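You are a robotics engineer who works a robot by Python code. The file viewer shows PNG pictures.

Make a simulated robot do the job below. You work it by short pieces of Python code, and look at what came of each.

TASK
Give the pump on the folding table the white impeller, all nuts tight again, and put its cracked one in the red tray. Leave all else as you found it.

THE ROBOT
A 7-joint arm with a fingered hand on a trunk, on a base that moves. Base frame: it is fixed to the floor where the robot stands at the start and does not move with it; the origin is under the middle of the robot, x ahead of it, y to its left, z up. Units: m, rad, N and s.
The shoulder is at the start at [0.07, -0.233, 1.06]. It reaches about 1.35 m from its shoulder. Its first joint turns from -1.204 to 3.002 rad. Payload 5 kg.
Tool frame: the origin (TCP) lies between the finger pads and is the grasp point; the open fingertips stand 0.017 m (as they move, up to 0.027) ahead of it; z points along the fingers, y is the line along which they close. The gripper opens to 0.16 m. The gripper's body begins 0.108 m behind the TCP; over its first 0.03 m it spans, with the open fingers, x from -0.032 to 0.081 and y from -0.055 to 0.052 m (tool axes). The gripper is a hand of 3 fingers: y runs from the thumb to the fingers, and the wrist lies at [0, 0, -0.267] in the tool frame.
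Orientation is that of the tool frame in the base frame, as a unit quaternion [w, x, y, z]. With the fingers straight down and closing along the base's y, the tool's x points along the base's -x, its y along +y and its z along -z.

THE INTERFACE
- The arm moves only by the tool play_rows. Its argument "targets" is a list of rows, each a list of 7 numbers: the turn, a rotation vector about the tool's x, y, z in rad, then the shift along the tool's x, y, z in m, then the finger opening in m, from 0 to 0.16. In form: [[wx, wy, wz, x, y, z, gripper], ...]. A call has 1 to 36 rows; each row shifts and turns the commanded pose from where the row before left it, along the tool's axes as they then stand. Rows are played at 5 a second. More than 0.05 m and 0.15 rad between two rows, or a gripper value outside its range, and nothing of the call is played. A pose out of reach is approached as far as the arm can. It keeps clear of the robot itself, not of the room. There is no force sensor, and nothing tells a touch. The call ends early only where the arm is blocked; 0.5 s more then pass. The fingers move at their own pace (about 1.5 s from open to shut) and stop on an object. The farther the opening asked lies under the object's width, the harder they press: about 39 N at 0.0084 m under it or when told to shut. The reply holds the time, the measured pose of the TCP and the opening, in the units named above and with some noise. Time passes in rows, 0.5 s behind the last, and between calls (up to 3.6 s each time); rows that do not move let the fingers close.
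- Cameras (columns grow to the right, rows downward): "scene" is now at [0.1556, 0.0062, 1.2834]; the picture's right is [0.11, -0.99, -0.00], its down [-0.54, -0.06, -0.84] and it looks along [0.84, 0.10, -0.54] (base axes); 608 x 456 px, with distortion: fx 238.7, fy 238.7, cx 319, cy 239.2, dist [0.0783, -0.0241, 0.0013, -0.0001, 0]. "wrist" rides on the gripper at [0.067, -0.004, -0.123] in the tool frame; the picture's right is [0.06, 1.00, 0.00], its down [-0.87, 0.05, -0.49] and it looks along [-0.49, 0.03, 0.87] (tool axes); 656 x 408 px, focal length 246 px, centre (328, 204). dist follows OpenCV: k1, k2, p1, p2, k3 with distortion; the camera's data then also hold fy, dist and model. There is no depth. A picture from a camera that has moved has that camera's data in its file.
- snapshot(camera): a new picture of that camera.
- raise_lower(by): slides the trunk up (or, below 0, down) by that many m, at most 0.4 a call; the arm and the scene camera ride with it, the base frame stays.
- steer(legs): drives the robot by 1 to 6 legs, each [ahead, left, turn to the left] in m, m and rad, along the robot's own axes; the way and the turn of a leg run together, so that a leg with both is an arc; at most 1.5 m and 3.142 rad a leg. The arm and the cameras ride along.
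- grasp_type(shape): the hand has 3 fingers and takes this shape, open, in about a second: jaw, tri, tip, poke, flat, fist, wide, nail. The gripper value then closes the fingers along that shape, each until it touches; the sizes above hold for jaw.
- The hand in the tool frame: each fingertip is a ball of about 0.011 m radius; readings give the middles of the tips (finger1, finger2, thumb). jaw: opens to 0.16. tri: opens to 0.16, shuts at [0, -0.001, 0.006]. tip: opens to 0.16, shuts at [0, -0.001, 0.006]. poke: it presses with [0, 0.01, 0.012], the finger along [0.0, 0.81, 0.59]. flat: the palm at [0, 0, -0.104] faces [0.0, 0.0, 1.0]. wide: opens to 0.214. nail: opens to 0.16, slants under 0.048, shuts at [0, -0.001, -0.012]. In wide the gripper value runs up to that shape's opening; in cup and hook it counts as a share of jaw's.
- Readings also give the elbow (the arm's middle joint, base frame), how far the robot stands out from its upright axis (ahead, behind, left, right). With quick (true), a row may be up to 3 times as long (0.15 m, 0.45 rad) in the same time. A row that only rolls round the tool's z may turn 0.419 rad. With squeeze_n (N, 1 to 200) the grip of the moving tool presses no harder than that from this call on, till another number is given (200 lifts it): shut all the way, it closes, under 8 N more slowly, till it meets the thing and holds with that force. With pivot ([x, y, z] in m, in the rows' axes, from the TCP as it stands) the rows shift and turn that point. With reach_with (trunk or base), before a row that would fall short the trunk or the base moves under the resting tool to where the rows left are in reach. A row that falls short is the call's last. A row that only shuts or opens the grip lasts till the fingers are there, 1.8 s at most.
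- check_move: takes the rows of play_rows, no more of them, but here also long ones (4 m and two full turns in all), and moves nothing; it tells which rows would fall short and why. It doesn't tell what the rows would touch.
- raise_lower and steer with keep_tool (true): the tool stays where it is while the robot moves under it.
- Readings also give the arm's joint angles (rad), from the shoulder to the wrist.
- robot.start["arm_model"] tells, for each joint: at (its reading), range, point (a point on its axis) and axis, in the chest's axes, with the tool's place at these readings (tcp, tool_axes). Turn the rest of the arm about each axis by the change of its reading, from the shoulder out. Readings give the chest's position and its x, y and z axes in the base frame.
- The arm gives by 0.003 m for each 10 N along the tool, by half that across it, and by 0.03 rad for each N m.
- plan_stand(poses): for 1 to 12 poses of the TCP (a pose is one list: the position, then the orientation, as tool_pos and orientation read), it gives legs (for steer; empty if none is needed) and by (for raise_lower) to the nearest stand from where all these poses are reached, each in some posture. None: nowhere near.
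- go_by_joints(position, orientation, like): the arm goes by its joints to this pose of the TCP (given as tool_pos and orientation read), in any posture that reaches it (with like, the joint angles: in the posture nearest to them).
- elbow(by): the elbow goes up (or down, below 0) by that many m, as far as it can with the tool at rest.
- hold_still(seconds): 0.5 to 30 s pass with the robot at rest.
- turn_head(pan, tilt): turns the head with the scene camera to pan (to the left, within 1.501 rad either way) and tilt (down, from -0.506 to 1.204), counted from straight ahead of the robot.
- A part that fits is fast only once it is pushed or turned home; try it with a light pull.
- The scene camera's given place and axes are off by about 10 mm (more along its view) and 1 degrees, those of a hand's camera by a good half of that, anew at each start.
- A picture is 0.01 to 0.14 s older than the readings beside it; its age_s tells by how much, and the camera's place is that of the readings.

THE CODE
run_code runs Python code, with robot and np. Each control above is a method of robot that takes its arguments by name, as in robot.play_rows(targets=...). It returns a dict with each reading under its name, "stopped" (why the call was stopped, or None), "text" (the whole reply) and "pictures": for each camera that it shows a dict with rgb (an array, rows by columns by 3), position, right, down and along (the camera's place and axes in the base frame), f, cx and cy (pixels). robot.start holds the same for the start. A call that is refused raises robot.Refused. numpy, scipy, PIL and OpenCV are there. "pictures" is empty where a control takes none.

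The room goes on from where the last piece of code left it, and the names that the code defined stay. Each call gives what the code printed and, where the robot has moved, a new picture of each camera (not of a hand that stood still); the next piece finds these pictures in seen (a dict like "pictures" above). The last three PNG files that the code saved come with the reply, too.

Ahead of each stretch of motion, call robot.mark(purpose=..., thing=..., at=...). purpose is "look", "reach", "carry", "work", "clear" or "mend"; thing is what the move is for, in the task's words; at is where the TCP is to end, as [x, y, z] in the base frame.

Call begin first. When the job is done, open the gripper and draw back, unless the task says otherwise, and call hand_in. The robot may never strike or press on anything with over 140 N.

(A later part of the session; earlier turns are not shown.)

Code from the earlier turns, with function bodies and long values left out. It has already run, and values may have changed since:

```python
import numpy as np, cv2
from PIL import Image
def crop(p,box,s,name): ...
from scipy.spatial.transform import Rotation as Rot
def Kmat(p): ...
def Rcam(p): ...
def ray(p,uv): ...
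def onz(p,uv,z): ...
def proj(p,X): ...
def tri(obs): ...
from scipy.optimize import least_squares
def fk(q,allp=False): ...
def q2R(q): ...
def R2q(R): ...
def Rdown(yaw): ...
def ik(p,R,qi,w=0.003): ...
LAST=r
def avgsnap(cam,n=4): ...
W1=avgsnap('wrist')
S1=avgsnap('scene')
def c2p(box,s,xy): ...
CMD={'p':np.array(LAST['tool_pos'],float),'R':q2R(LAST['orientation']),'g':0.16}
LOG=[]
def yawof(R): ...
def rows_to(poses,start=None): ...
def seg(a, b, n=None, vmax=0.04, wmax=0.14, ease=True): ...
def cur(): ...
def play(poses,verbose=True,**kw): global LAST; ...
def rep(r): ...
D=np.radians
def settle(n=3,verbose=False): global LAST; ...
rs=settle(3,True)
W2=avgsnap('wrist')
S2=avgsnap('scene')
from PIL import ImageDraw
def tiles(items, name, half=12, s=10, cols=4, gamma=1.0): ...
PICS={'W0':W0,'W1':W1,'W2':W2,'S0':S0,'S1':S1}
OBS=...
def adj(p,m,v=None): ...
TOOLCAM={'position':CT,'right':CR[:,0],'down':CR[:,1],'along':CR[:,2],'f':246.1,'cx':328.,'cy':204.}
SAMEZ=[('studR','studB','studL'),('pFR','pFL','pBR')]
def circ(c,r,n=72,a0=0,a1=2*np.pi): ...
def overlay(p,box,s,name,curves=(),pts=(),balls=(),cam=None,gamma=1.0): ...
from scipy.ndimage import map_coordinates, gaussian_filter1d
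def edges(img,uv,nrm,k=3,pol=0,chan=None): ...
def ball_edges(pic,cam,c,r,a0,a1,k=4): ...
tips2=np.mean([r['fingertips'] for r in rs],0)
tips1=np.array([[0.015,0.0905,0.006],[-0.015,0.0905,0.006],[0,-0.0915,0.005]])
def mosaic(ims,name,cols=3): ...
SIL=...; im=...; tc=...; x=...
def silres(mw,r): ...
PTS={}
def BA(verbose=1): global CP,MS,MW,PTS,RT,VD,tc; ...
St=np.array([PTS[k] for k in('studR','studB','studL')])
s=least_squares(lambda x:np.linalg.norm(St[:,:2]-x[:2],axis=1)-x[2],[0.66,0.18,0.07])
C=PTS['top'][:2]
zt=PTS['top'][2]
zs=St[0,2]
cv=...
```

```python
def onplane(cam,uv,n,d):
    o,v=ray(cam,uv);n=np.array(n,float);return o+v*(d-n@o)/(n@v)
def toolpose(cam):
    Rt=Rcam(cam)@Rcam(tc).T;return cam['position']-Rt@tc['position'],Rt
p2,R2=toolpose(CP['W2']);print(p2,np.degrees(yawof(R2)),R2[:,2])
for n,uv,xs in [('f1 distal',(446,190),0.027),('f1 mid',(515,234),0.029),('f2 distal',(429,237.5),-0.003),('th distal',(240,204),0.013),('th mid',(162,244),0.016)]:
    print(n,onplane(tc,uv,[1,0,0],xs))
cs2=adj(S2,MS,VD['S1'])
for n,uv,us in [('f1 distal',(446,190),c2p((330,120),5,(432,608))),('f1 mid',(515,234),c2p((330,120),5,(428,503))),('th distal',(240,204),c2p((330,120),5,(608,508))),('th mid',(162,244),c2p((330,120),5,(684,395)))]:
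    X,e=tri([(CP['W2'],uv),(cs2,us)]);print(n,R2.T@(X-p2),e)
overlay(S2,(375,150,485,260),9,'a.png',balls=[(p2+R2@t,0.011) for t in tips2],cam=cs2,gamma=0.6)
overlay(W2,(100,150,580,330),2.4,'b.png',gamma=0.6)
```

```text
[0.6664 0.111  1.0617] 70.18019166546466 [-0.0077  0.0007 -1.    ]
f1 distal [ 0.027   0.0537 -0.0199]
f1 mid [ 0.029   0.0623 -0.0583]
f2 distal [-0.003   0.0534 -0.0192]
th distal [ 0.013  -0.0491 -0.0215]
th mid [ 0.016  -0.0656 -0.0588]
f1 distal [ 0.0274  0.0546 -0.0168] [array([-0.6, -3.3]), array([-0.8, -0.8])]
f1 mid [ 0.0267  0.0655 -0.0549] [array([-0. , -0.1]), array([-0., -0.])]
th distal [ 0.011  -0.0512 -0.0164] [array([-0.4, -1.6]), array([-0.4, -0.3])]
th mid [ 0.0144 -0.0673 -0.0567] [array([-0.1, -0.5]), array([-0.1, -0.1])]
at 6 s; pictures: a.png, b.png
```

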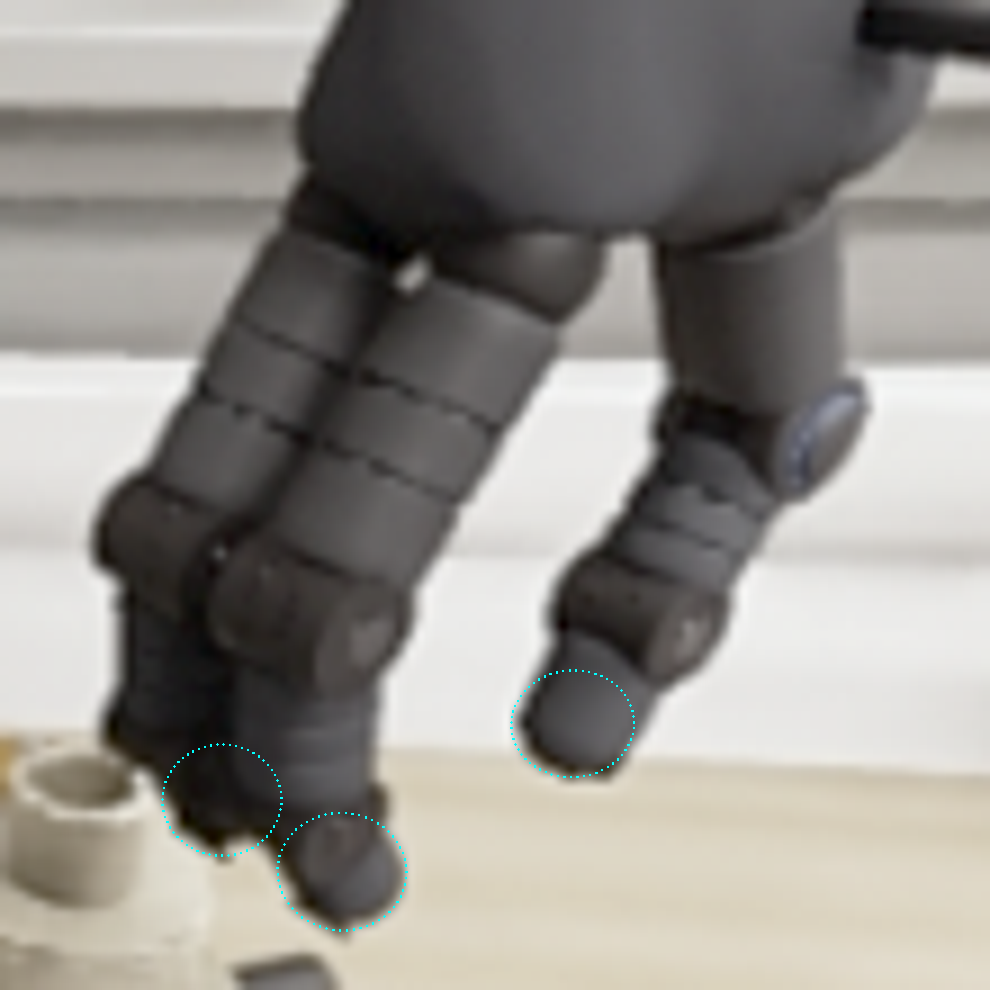

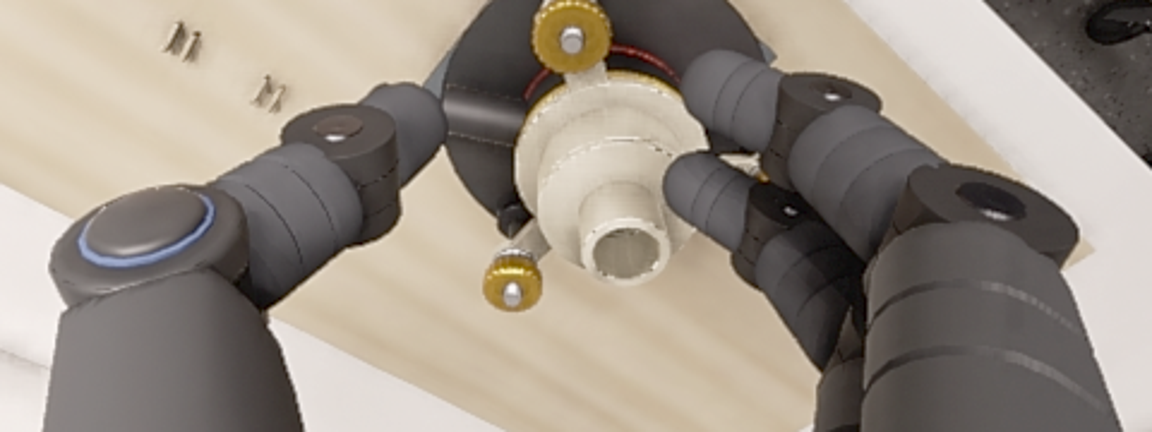

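```python
crop(W1,(330,175,430,215),11,'a.png');crop(W2,(155,145,235,205),13,'b.png')
def ortho(cam,c,half,z,res,name=None,gamma=1.0,yaw=0.595):
    n=int(2*half/res);g=(np.arange(n)-(n-1)/2)*res
    U=np.array([np.cos(yaw),np.sin(yaw)]);V=np.array([-np.sin(yaw),np.cos(yaw)])
    xx,yy=np.meshgrid(g,g);XY=np.array(c[:2])+(-yy.ravel())[:,None]*U+(-xx.ravel())[:,None]*V
    uv=proj(cam,np.c_[XY,np.full(len(XY),z)]).astype(np.float32).reshape(n,n,2)
    t=cv2.remap(cam['rgb'],uv[...,0],uv[...,1],cv2.INTER_CUBIC);t=(255*(t/255.)**gamma).astype(np.uint8)
    im=Image.fromarray(t)
    if name: im.save(name)
    return im
zs=0.9985
St=np.array([PTS[k] for k in('studR','studB','studL')])
p=St[0]
prof=[(0.991,0.0135),(0.9895,0.0143),(0.983,0.0143),(0.979,0.011),(0.976,0.011),(0.975,0.012),(0.970,0.012)]
cv=[circ([*p[:2],z],r,90) for z,r in prof]
a=overlay(W1,(525,28,610,90),7,None,cv,cam=CP['W1']);b=overlay(W1,(525,28,610,90),7,None)
cv=[circ([*St[1,:2],z],r,60) for z,r in prof]
c=overlay(W1,(525,165,610,227),7,None,cv,cam=CP['W1']);d=overlay(W1,(525,165,610,227),7,None)
mosaic([a,b,c,d],'c.png',2)
```

```text
at 6 s; pictures: a.png, b.png, c.png
```

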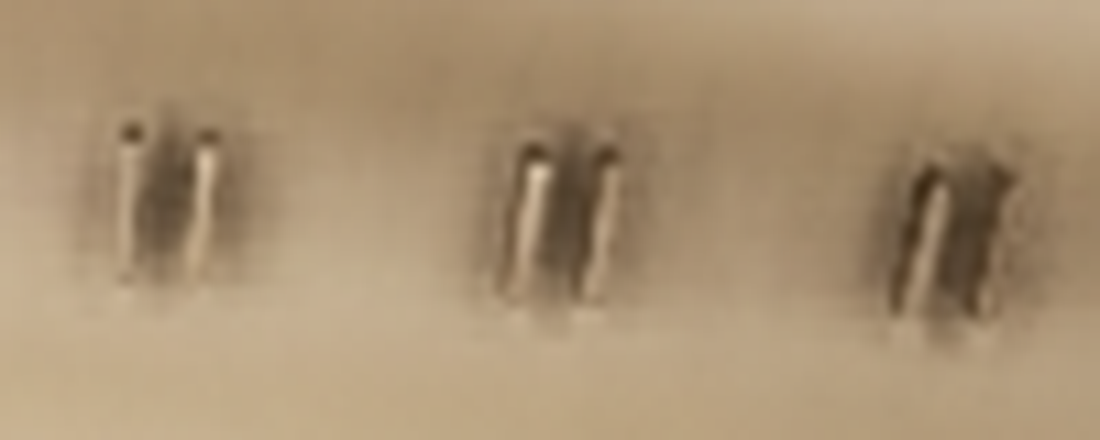

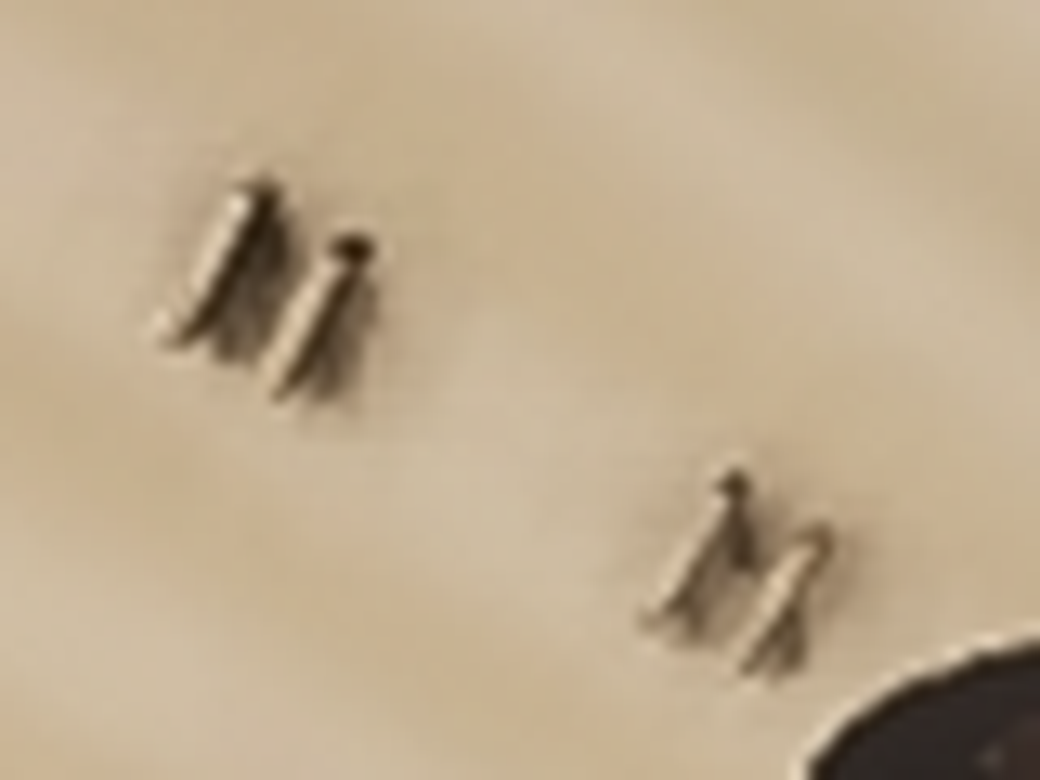

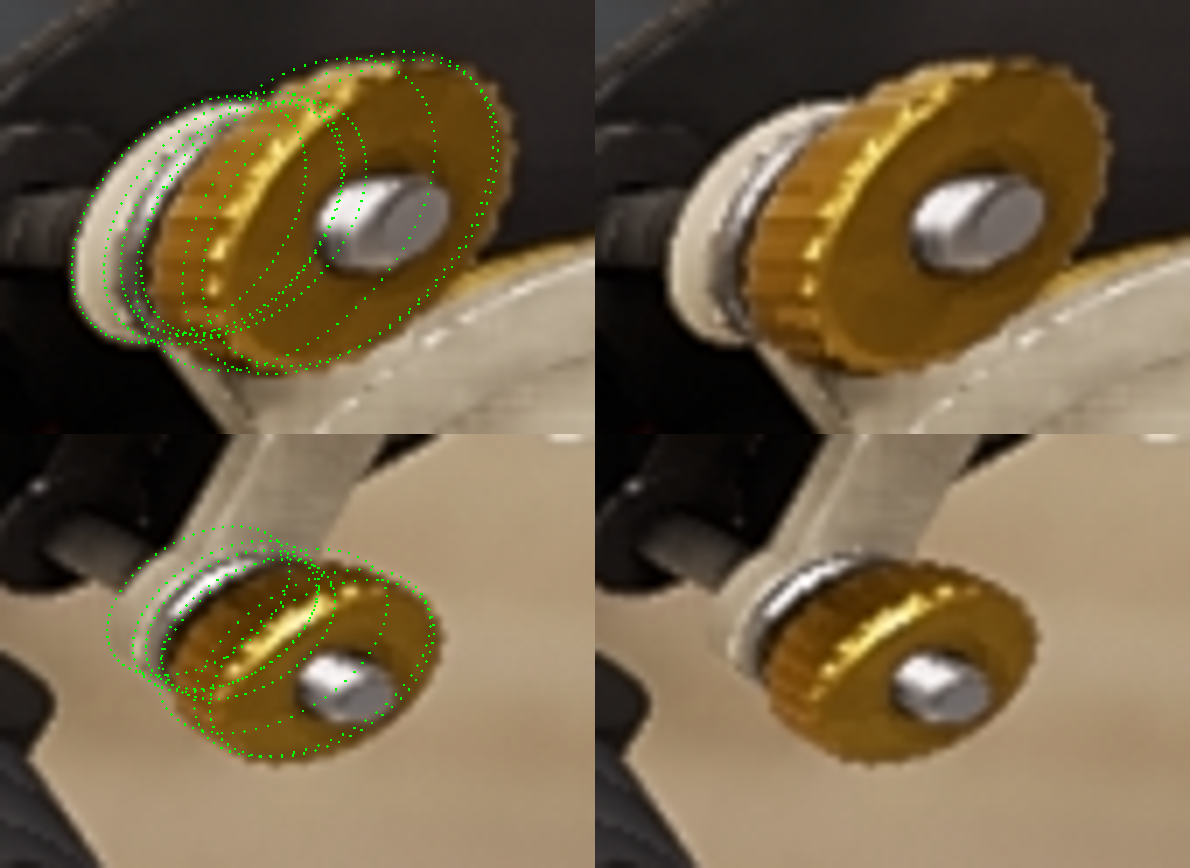

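```python
CMD['p'],CMD['R']=p2.copy(),R2.copy()
PIV=np.array([0,0.002,0])
def at(xy,z,yawdeg,g,piv=PIV):
    R=Rdown(D(yawdeg));return (np.array([xy[0],xy[1],z])-R@piv,R,g)
STUD={'R':PTS['studR'][:2].copy(),'B':PTS['studB'][:2].copy(),'L':PTS['studL'][:2].copy()}
robot.mark(purpose='reach',thing='front right nut',at=[*map(float,STUD['R']),0.9955])
a=at(STUD['R'],1.025,67,0.038);b=at(STUD['R'],0.9955,67,0.036)
P=seg(cur(),a,n=2,ease=False)+seg(a,b,n=3)
r=play(P)
def wcam(p): return adj(p,MW)
def scam(p): return adj(p,MS,VD['S1'])
W3=avgsnap('wrist');S3=avgsnap('scene')
c=wcam(W3);print(toolpose(c)[0],toolpose(c)[1][:,2])
cv=[circ([*STUD['R'],0.993],0.0135),circ([*STUD['R'],0.9985],0.0035,24)]
overlay(W3,(250,120,430,300),6,'a.png',cv,cam=c,gamma=0.7)
crop(S3,(340,190,470,310),8,'b.png')
```

```text
t 7.9 pos [0.6621, 0.1075, 0.9969] yaw 66.9 err mm [-0.9 -0.9  1.4] rot mrad [-3. -2. -2.] w 0.0359 q [2.543, 0.604, -2.047, 2.267, -1.166, 0.668, 1.038] tips [[0.0152, 0.029, 0.007], [-0.0148, 0.0288, 0.0069], [0.0001, -0.0302, 0.0048]]
[0.6632 0.1064 0.9958] [ 0.0017 -0.0019 -1.    ]
at 8 s; pictures: scene, wrist, a.png, b.png
```

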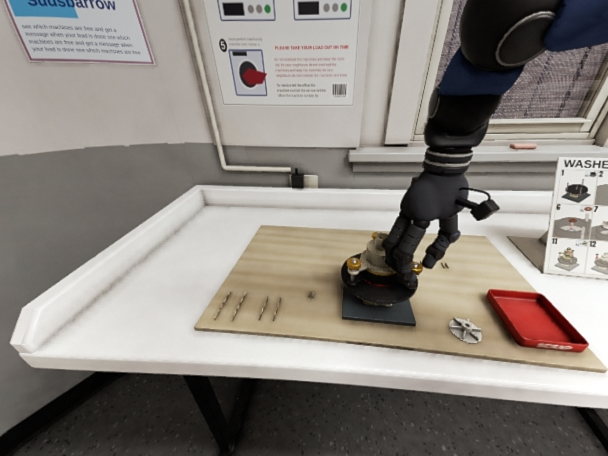

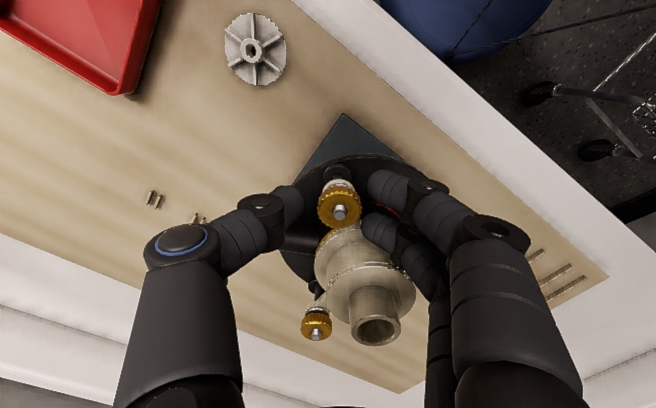

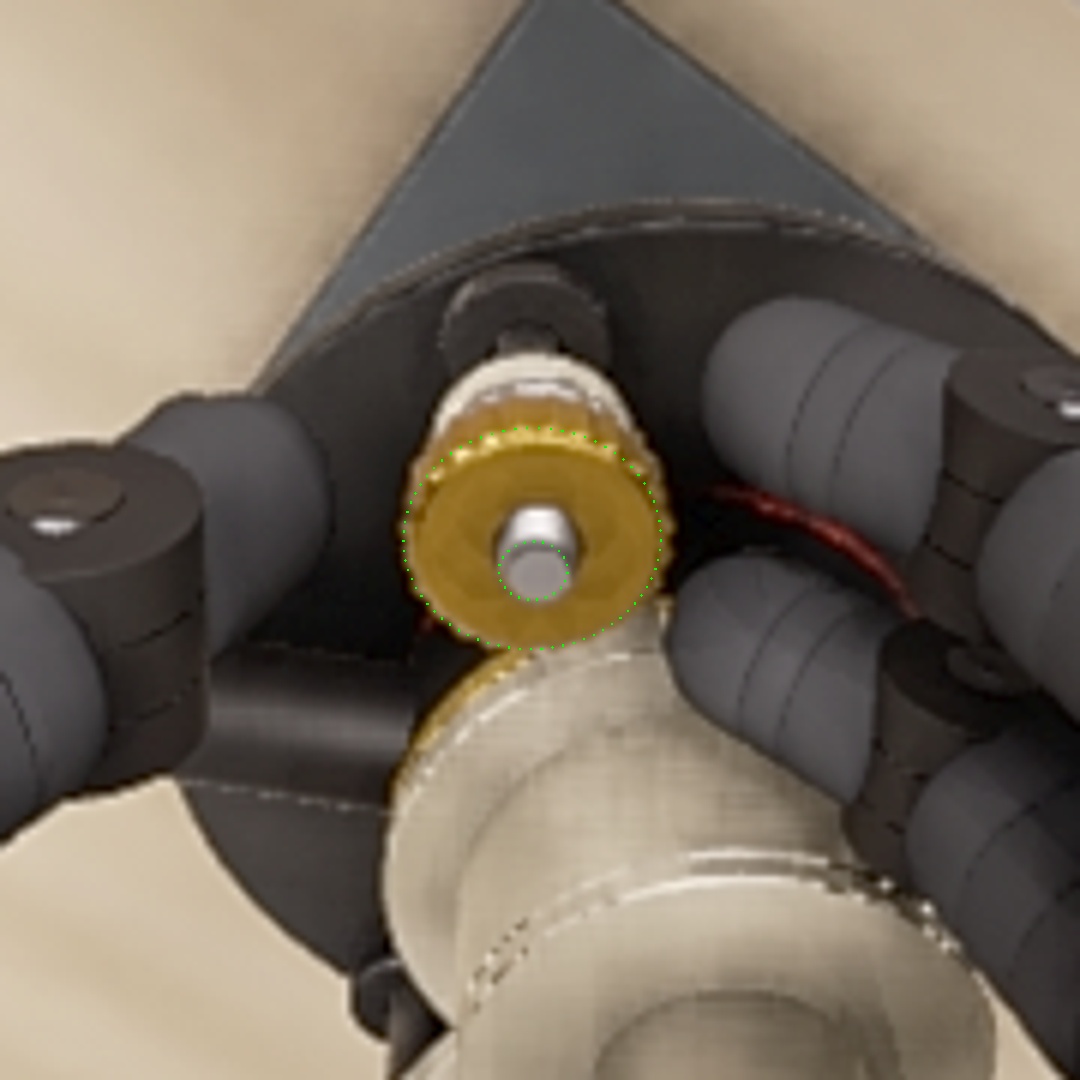

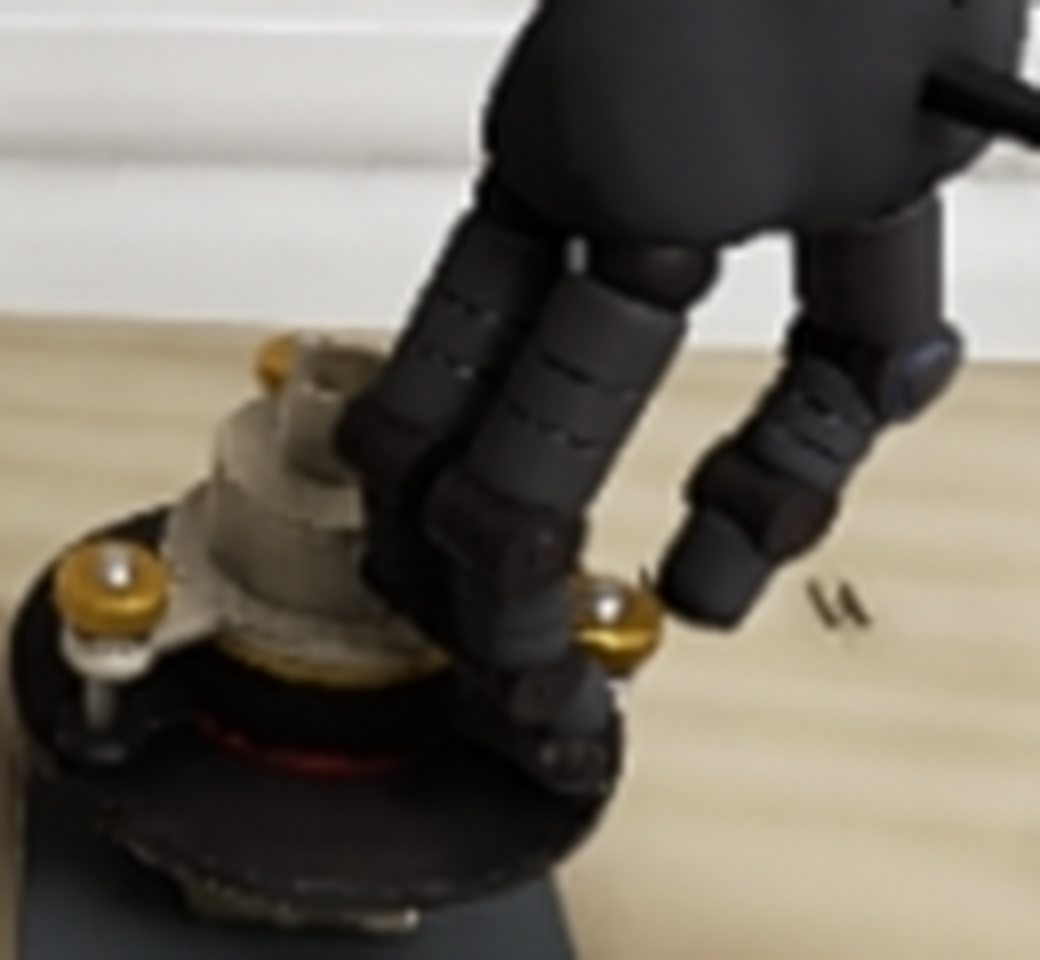

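```python
PICS['W3']=W3
OBS[('studR','W3')]=c2p((250,120),6,(537,571))
c=wcam(W3)
cand=['studB','top','imp','pFR','bBL','bFL']
for n in cand: OBS[(n,'W3')]=proj(c,PTS[n])[0]
tiles([(W3,OBS[(n,'W3')],n) for n in ['studR']+cand],'a.png',half=12,s=11,cols=4)
print(onplane(tc,OBS[('studR','W3')],[0,0,1],0.9958-0.9985))
```

```text
[-0.0017  0.0034 -0.0027]
at 8 s; pictures: a.png
```

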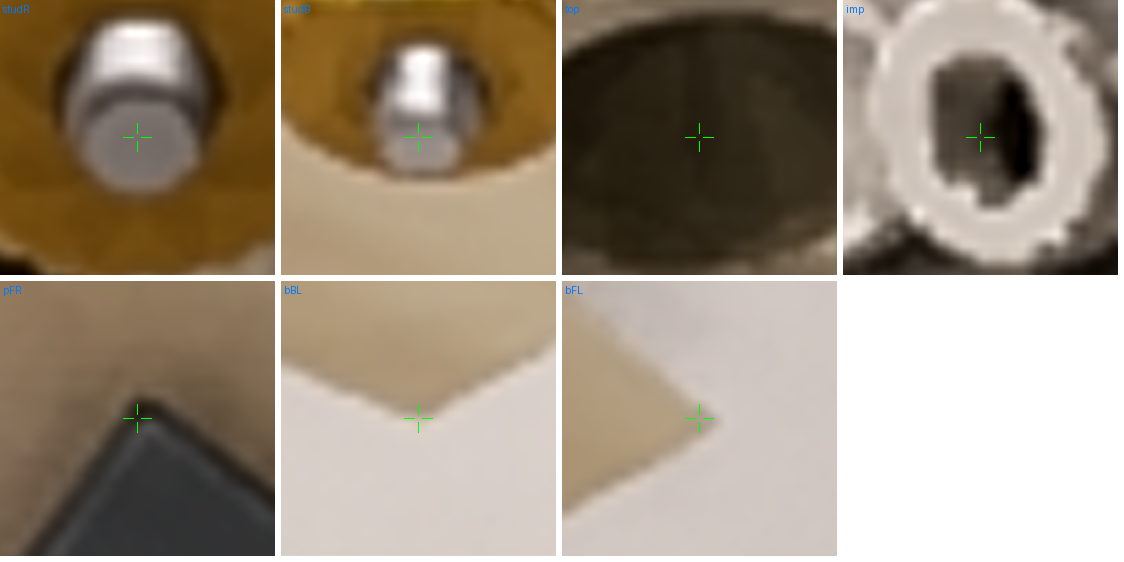

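```python
for n,d in {'studR':(0,.5),'studB':(0,.9),'top':(.3,.4),'imp':(.3,-.3),'pFR':(.6,0),'bBL':(.2,.5),'bFL':(1.9,.3)}.items(): OBS[(n,'W3')]=OBS[(n,'W3')]+d
OBS[('pFR','W2')]=OBS[('pFR','W2')]+(0,0.8)
BA(1)
p3,R3=toolpose(CP['W3']);print(p3,R3[:,2],R3.T@(PTS['studR']-p3))
STUD={k:PTS['stud'+k][:2].copy() for k in 'RBL'}
CMD['p']=p3.copy()
robot.mark(purpose='work',thing='front right nut',at=[*map(float,STUD['R']),0.9955])
r=play([at(STUD['R'],0.9955,67,0.030),at(STUD['R'],0.9955,67,0.010)],squeeze_n=30)
W4=avgsnap('wrist',2)
r=play([at(STUD['R'],0.9955,y,0.010) for y in (70,76,84,92,100,108,116,124,130,133)])
W5=avgsnap('wrist',2)
mosaic([overlay(W4,(250,130,430,310),3.2,None,gamma=0.7),overlay(W5,(250,130,430,310),3.2,None,gamma=0.7)],'a.png',2)
```

```text
MW [-0.0023 -0.0058 -0.0116 -0.0026 -0.0085 -0.0037] [0.0006 0.0005 0.0009 0.0022 0.0022 0.0023]
MS [ 0.0003  0.0001 -0.0006  0.0049 -0.0018 -0.0037] [0.002  0.0019 0.002  0.0027 0.0034 0.0023]
S0 [-0.4 -0.1  0.7 -0.6  0.1  0.2]; S1 [ 0.2  0.2 -0.7  0.6  0.2 -0.2]; W0 [ 0.3 -0.1 -0.3 -1.2 -0.3  0.9]; W1 [-0.9 -0.   0.6 -0.9  0.2 -0.4]; W2 [ 0.6 -0.2  0.2  0.9  1.1 -0.3]; W3 [ 0.1  0.1 -0.5 -0.3 -1.  -0.1]; 
bBL [0.7074 0.6744 0.8591] [1.9 3.8 1.8]
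bBR [1.1431 0.0497 0.8591] [3.2 1.6 1.8]
bFL [0.3459 0.4223 0.8591] [1.8 2.1 1.8]
bFR [ 0.7817 -0.2007  0.8591] [1.6 1.  1.7]
imp [ 0.7012 -0.0009  0.8791] [0.8 0.8 1.6]
pBR [0.7655 0.1613 0.8735] [1.1 1.3 1.7]
pFL [0.5577 0.1978 0.8735] [1.  1.3 1.7]
pFR [0.6429 0.0757 0.8735] [0.8 0.8 1.7]
studB [0.7191 0.2192 0.9988] [0.9 1.3 1.3]
studL [0.595  0.2028 0.9988] [1.5 1.4 1.3]
studR [0.661  0.1092 0.9988] [0.7 0.9 1.3]
top [0.6611 0.1792 1.0297] [0.8 1.2 1.3]
[0.6634 0.1065 0.9953] [ 0.0027 -0.0023 -1.    ] [-0.0015  0.0033 -0.0035]
t 9.2 pos [0.6627, 0.1092, 0.9953] yaw 66.9 err mm [-0.1  0.8 -0.2] rot mrad [-3. -2. -2.] w 0.019 q [2.539, 0.6, -2.046, 2.264, -1.166, 0.668, 1.038] tips [[0.0147, 0.0176, 0.006], [-0.0154, 0.0169, 0.0054], [0.0002, -0.0198, 0.0048]]
t 11.6 pos [0.6603, 0.112, 0.9946] yaw 133.2 err mm [-2.2  1.5 -0.9] rot mrad [ 2. -1.  4.] w 0.0193 q [2.58, 0.579, -2.096, 2.264, -1.11, 0.677, -0.108] tips [[0.0147, 0.0176, 0.006], [-0.0154, 0.0169, 0.0054], [0.0002, -0.0189, 0.0031]]
at 12 s; pictures: scene, wrist, a.png
```

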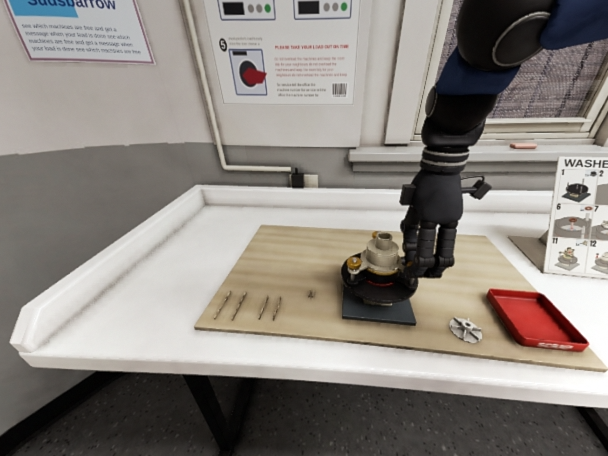

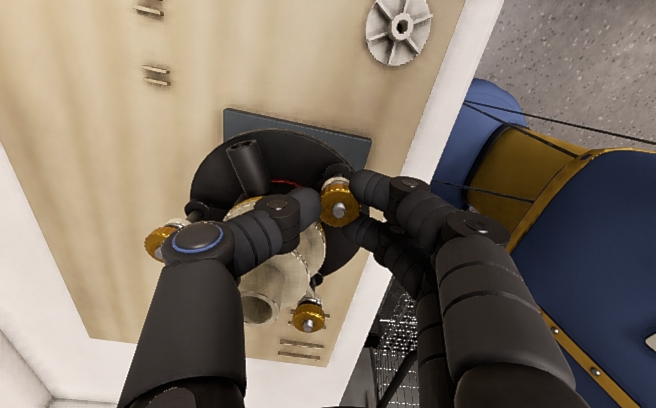

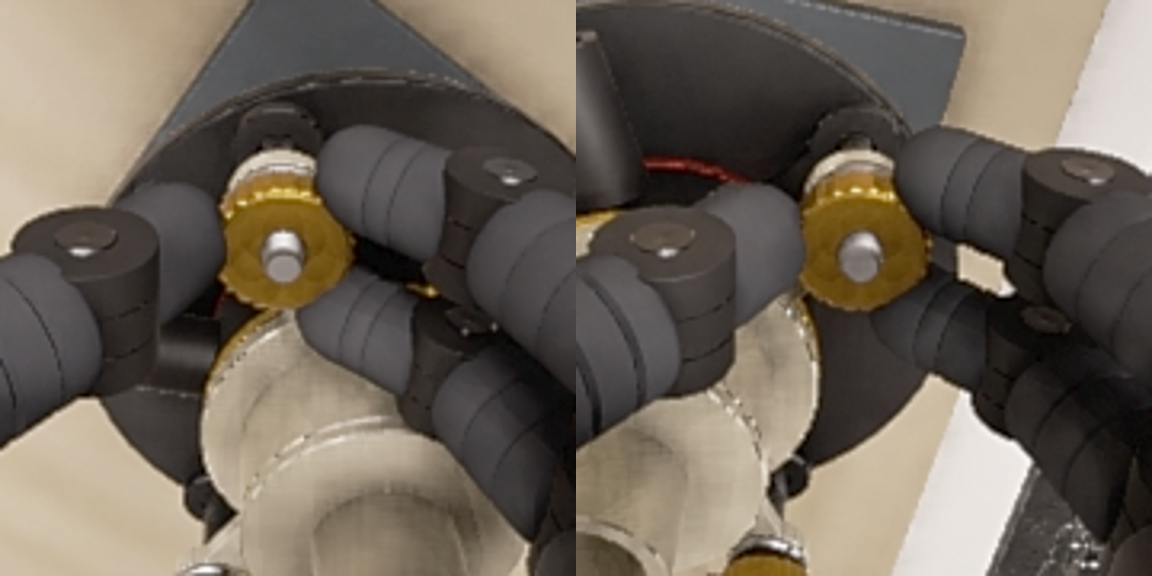

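```python
mosaic([overlay(W,(310,175,370,235),9,None,gamma=0.7) for W in (W3,W4,W5)],'a.png',2)
c=wcam(W5);PICS['W5']=W5
cand=['studR','studL','top','imp','pFR','pBR','bBL','bFL','studB']
for n in cand: OBS[(n,'W5')]=proj(c,PTS[n])[0]
tiles([(W5,OBS[(n,'W5')],n) for n in cand],'b.png',half=12,s=11,cols=4)
crop(W5,(355,0,445,75),10,'c.png')
```

```text
at 12 s; pictures: a.png, b.png, c.png
```

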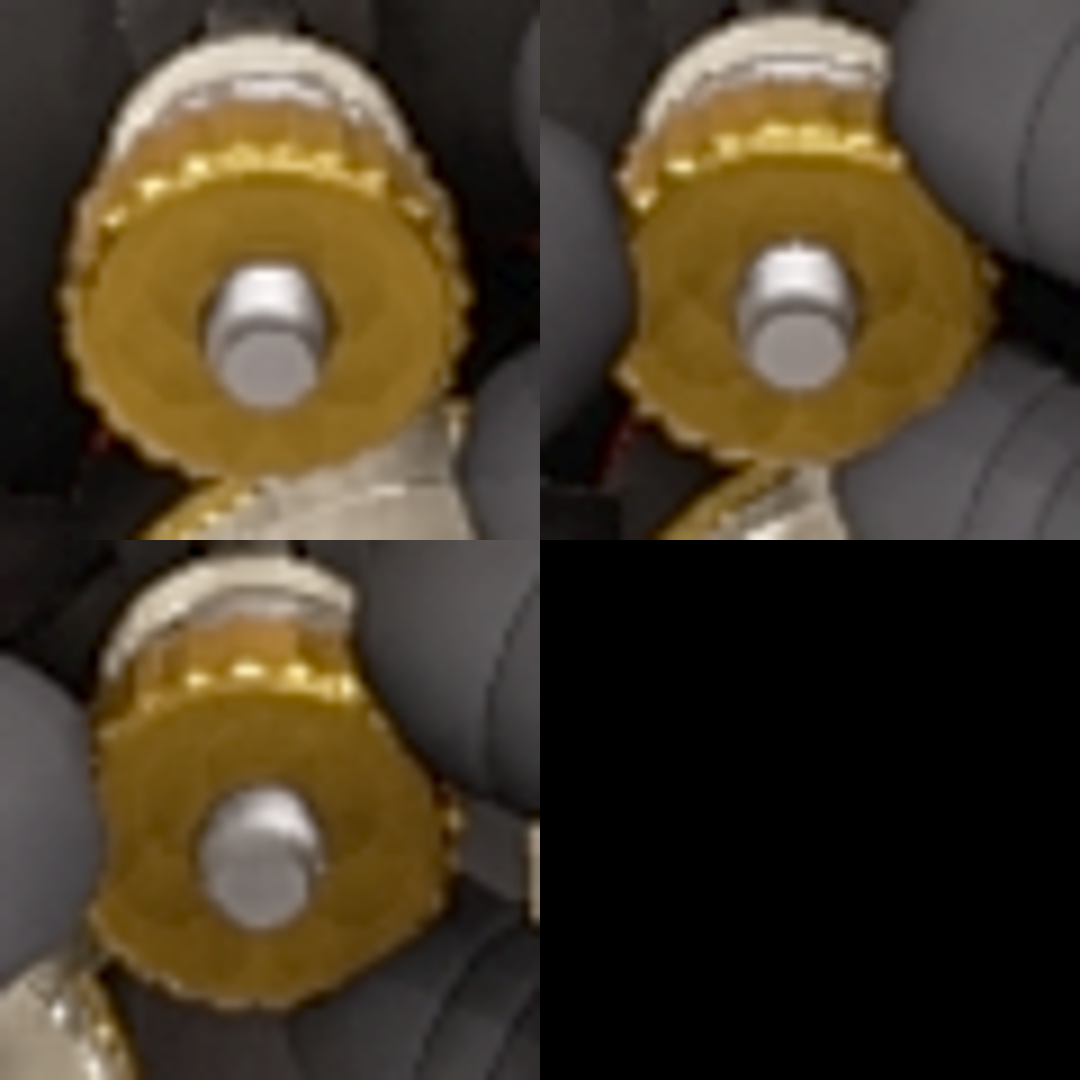

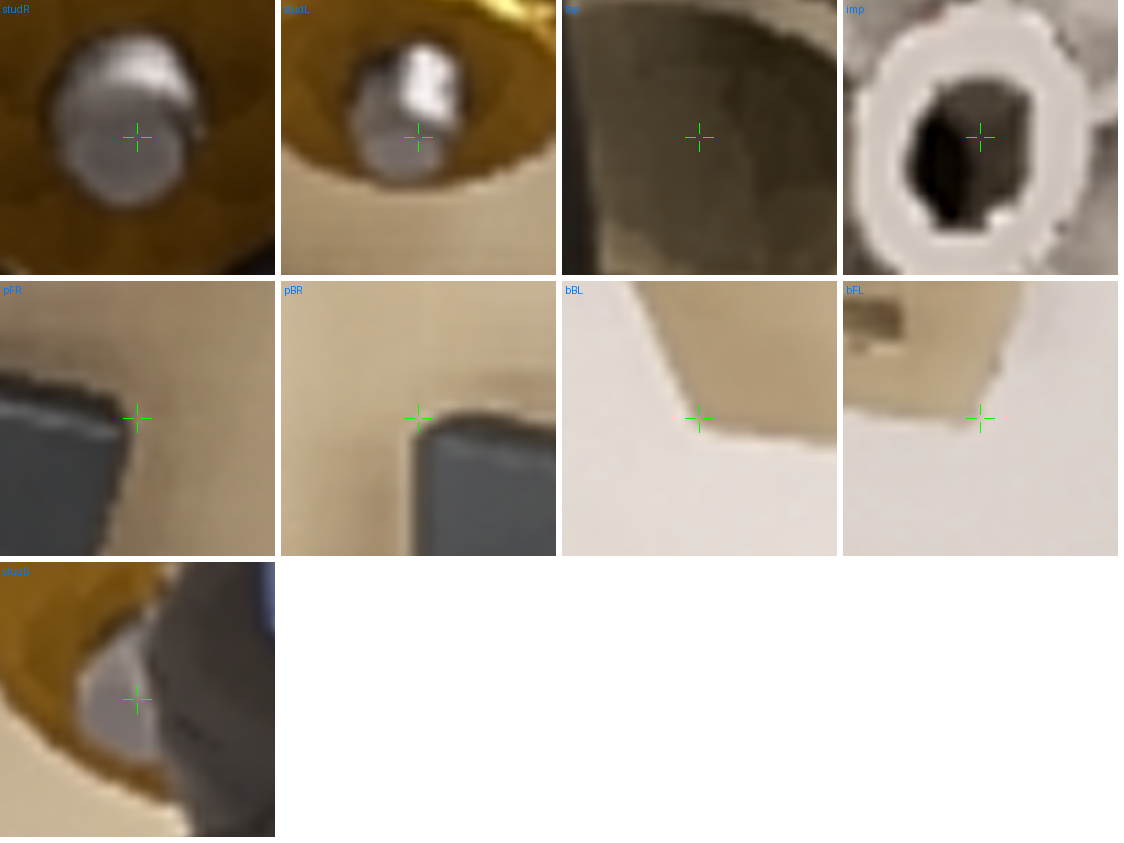

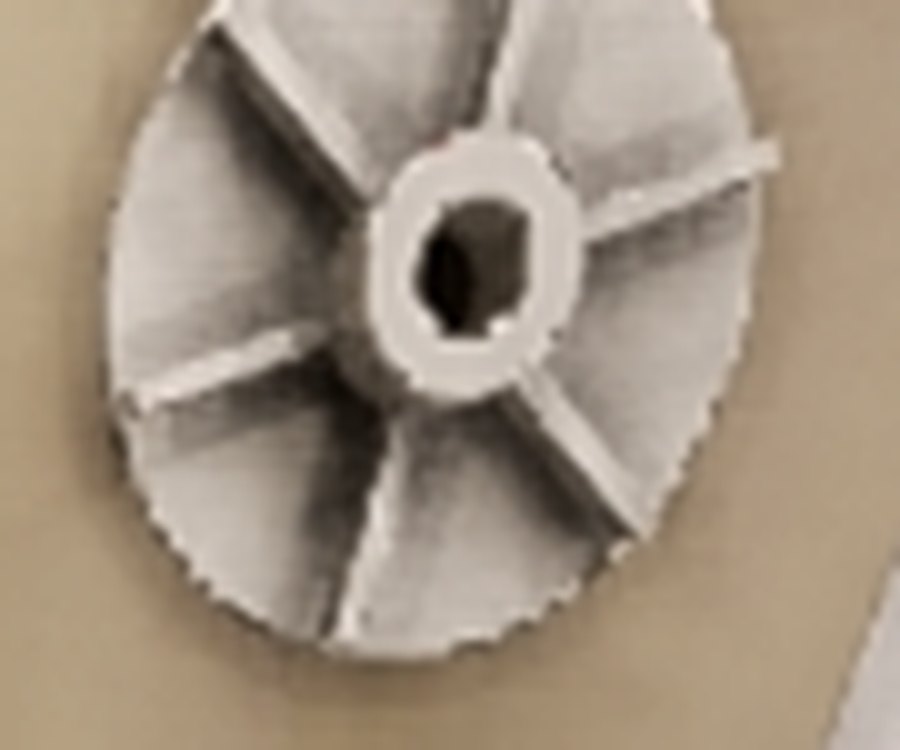

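```python
for n,d in {'studR':(-1.1,1.4),'studL':(-1.4,1.4),'imp':(-.9,1.5),'pFR':(-.8,.9),'pBR':(-.2,1.1),'bBL':(.2,1.0),'bFL':(-.8,.9)}.items(): OBS[(n,'W5')]=OBS[(n,'W5')]+d
del OBS[('top','W5')],OBS[('studB','W5')]
BA(1)
p5,R5=toolpose(CP['W5']);print(p5,R5[:,2],R5.T@(PTS['studR']-p5),CMD['p'])
def prow(rows,piv=PIV,verbose=True,**kw):
    # raw rows about a pivot; keeps CMD up to date
    global LAST
    r=robot.play_rows(targets=[[float(x) for x in w] for w in rows],pivot=[float(x) for x in piv],**kw);LAST=r
    p,R=CMD['p']+CMD['R']@piv,CMD['R']
    for w in rows:
        p=p+R@np.array(w[3:6]);R=R@Rot.from_rotvec(w[:3]).as_matrix()
    CMD['p'],CMD['R'],CMD['g']=p-R@piv,R,rows[-1][6]
    LOG.append((cur(),{k:v for k,v in r.items() if k!='pictures'}))
    if r['stopped']: print('STOPPED',r['stopped']);print(r['text'])
    if verbose: rep(r)
    return r
def roll(deg,g,n=None):
    n=n or int(np.ceil(abs(deg)/24.001));return [[0,0,-D(deg)/n,0,0,0,g]]*n
def grip(g): return [[0,0,0,0,0,0,g]]
GO,GC=0.034,0.010
try: print(robot.check_move(targets=roll(-69,GO),pivot=[0,0.002,0])['text'])
except Exception as e: print('ERR',e)
```

```text
MW [-0.0022 -0.0056 -0.0116 -0.0017 -0.0082 -0.0035] [0.0005 0.0004 0.0008 0.0017 0.0018 0.0023]
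MS [-0.0003 -0.0005 -0.0009  0.004  -0.0015 -0.0036] [0.0019 0.0018 0.002  0.0026 0.0033 0.0022]
S0 [-0.5 -0.1  0.7 -0.8  0.1  0.2]; S1 [ 0.4  0.3 -0.7  0.8  0.3 -0.2]; W0 [ 0.2 -0.  -0.3 -1.3 -0.2  1. ]; W1 [-0.9  0.1  0.6 -0.8  0.2  0.1]; W2 [ 0.7  0.   0.3  1.3  1.3 -0.4]; W3 [ 0.1  0.3 -0.5  0.  -0.9 -0.2]; W5 [ 0.  -0.7 -0.1 -0.4 -0.5 -0.2]; 
bBL [0.7068 0.6742 0.8592] [1.8 3.3 1.6]
bBR [1.1424 0.0499 0.8592] [2.6 1.5 1.6]
bFL [0.3456 0.423  0.8592] [1.8 1.9 1.6]
bFR [ 0.7814 -0.2006  0.8592] [1.4 1.  1.6]
imp [ 0.7009 -0.0007  0.8791] [0.7 0.6 1.4]
pBR [0.7651 0.1614 0.8736] [0.8 1.  1.5]
pFL [0.5574 0.1981 0.8735] [0.9 1.1 1.5]
pFR [0.6427 0.0759 0.8735] [0.6 0.7 1.5]
studB [0.7189 0.2193 0.9989] [0.8 1.2 1.2]
studL [0.5951 0.2035 0.9989] [0.9 1.  1.2]
studR [0.6609 0.1094 0.9989] [0.6 0.7 1.1]
top [0.661  0.1796 1.0297] [0.7 1.1 1.2]
[0.6626 0.1118 0.9946] [ 0.0011  0.0004 -1.    ] [ 0.0006  0.0028 -0.0043] [0.6625 0.1105 0.9955]
every row is in reach
fingertips at the last pose, as now bent (base frame): [[0.64, 0.104, 0.989], [0.654, 0.13, 0.99], [0.68, 0.101, 0.993]]
at 12 s; pictures: scene, wrist
```

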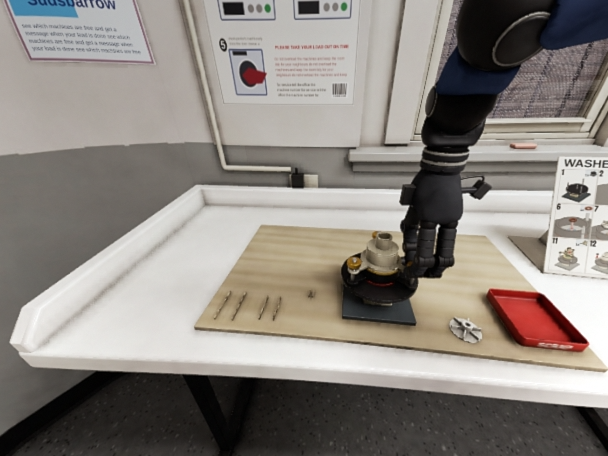

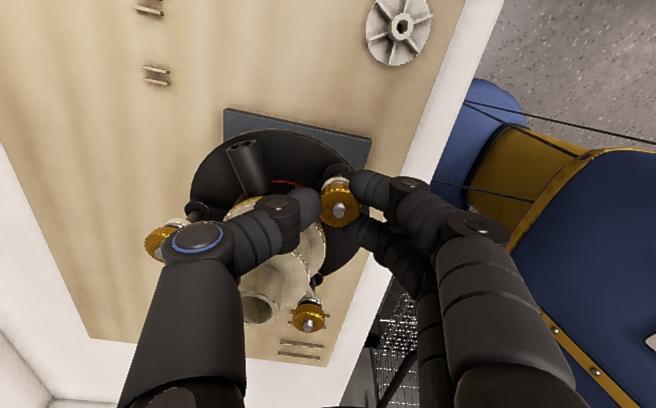

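```python
def up(dz,g): return [[0,0,0,0,0,-dz,g]]
rows=grip(GO)+roll(-68,GO)+up(0.001,GO)+grip(GC)+roll(70,GC)+up(0.0003,GC)
rows+=grip(GO)+roll(-70,GO)+up(0.0005,GO)+grip(GC)+roll(70,GC)
r=prow(rows,squeeze_n=20)
W6=avgsnap('wrist',2)
mosaic([overlay(W,(310,175,370,235),9,None,gamma=0.7) for W in (W5,W6)],'a.png',2)
```

```text
t 19.4 pos [0.6618, 0.1122, 0.9968] yaw 135.1 err mm [-0.6  1.6 -0.5] rot mrad [0. 0. 1.] w 0.0197 q [2.585, 0.578, -2.103, 2.26, -1.105, 0.682, -0.145] tips [[0.0151, 0.0207, 0.0066], [-0.015, 0.0179, 0.0047], [0.0, -0.0191, 0.0044]]
at 19 s; pictures: scene, wrist, a.png
```

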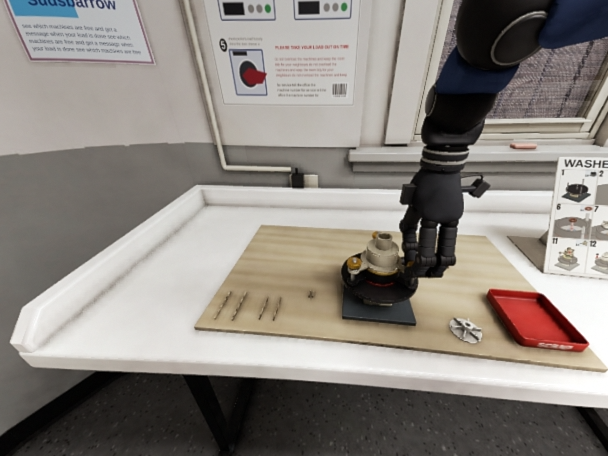

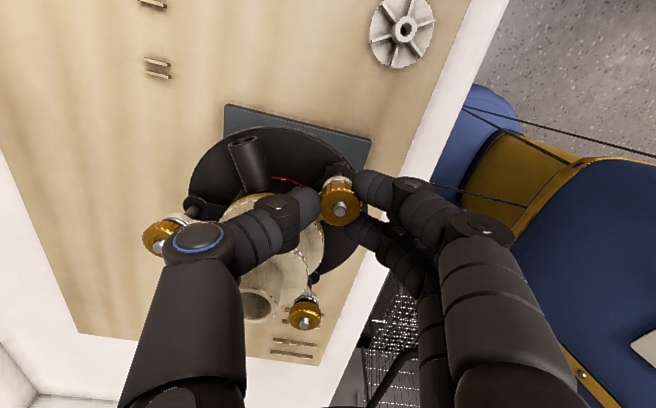

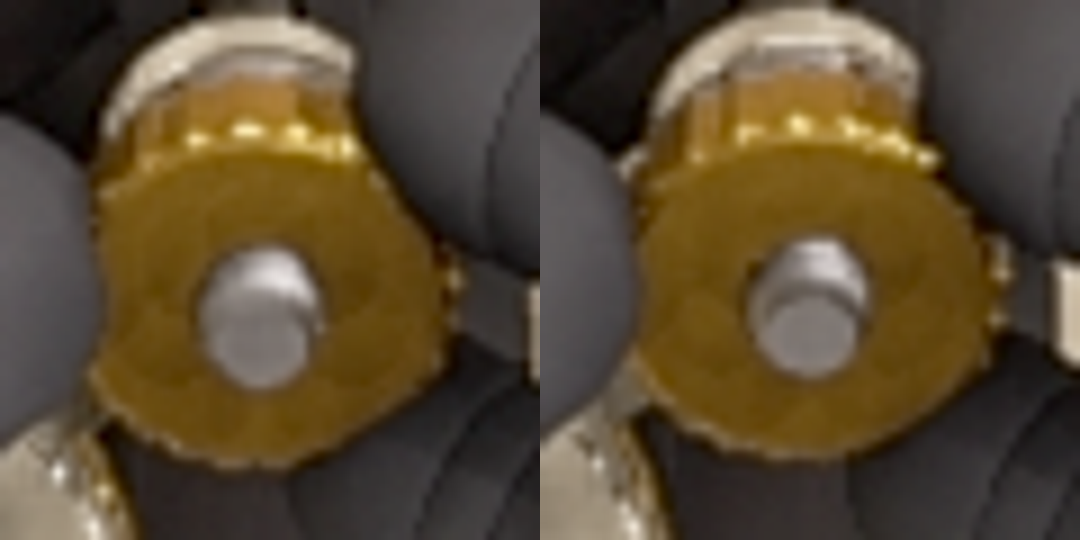

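```python
import matplotlib
matplotlib.use('Agg')
import matplotlib.pyplot as plt
fig,ax=plt.subplots(4,1,figsize=(12,10),sharex=True)
for a,(W,x) in zip(ax,[(W3,339.3),(W4,338.3),(W5,338.6),(W6,339.6)]):
    ys=np.arange(168,236,0.25)
    for ch,col in enumerate('rgb'):
        pr=np.mean([map_coordinates(W['rgb'][...,ch].astype(float),[ys,np.full(len(ys),x+dx)],order=1) for dx in(-2,-1,0,1,2)],0)
        a.plot(ys,pr,col)
    a.set_xticks(range(168,236,2));a.grid()
plt.tight_layout();plt.savefig('a.png');plt.close()
S6=avgsnap('scene')
crop(S6,(385,235,445,295),14,'b.png')
```

```text
Traceback (most recent call last):
  File "code23", line 2, in <module>
    import matplotlib
ModuleNotFoundError: No module named 'matplotlib'
at 19 s; pictures: none, as the robot has not moved
```

```python
def colprof(W,x,y0=168,y1=236):
    ys=np.arange(y0,y1,0.1)
    pr=np.array([np.mean([map_coordinates(W['rgb'][...,ch].astype(float),[ys,np.full(len(ys),x+dx)],order=1) for dx in(-2,-1,0,1,2)],0) for ch in range(3)])
    g=gaussian_filter1d(pr,4,axis=1,order=1)*10;m=np.linalg.norm(g,axis=0)
    pk=[i for i in range(1,len(m)-1) if m[i]>m[i-1] and m[i]>=m[i+1] and m[i]>14]
    return [(round(ys[i],1),int(g[0,i]),int(g[2,i])) for i in pk]
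for W,x in [(W3,339.3),(W4,338.3),(W5,338.6),(W6,339.6)]: print([(float(a),b,c) for a,b,c in colprof(W,x)])
S6=avgsnap('scene')
crop(S6,(385,235,445,295),14,'b.png')
W6=avgsnap('wrist',6)
ims=[]
for W,(x,y) in [(W3,(339.3,215.2)),(W4,(338.3,213.3)),(W5,(338.6,212.3)),(W6,(339.6,211.3))]:
    s=10;M=np.array([[1/s,0,x-28],[0,1/s,y-42]]);t=cv2.warpAffine(W['rgb'],M,(560,600),flags=cv2.INTER_CUBIC|cv2.WARP_INVERSE_MAP);ims.append(Image.fromarray((255*(t/255.)**0.7).astype(np.uint8)))
mosaic(ims,'a.png',2)
```

```text
[(178.6, 83, 74), (182.4, -45, -39), (183.5, 40, 41), (185.4, -47, -74), (190.7, 36, 25), (193.5, -64, -50), (204.4, 93, 116), (209.4, -70, -72), (211.6, 27, 26), (219.6, -18, -42), (227.5, 20, 34), (229.4, 10, 15), (232.9, 13, 14), (234.0, 13, 13)]
[(176.5, 82, 72), (179.3, 6, 12), (180.4, -42, -35), (181.5, 49, 47), (182.9, -49, -70), (188.4, 58, 45), (191.5, -64, -47), (202.4, 89, 106), (207.3, -70, -71), (209.6, 37, 36), (217.5, -27, -46), (225.4, 4, 19), (231.4, 24, 21)]
[(173.4, 10, 6), (176.5, 75, 64), (179.4, -56, -51), (181.1, 23, 22), (182.9, -11, -37), (188.4, 42, 42), (189.8, -35, -33), (191.2, -31, -20), (202.6, 42, 58), (206.6, -41, -43), (217.5, -20, -36), (226.5, -27, -10)]
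[(172.3, 11, 8), (175.5, 69, 58), (178.3, 20, 25), (179.6, -56, -52), (181.9, -6, -29), (187.5, 35, 29), (190.3, -43, -29), (201.4, 52, 70), (205.6, -42, -42), (208.1, 13, 13), (215.8, -20, -33), (225.5, -27, -9)]
at 19 s; pictures: b.png, a.png
```

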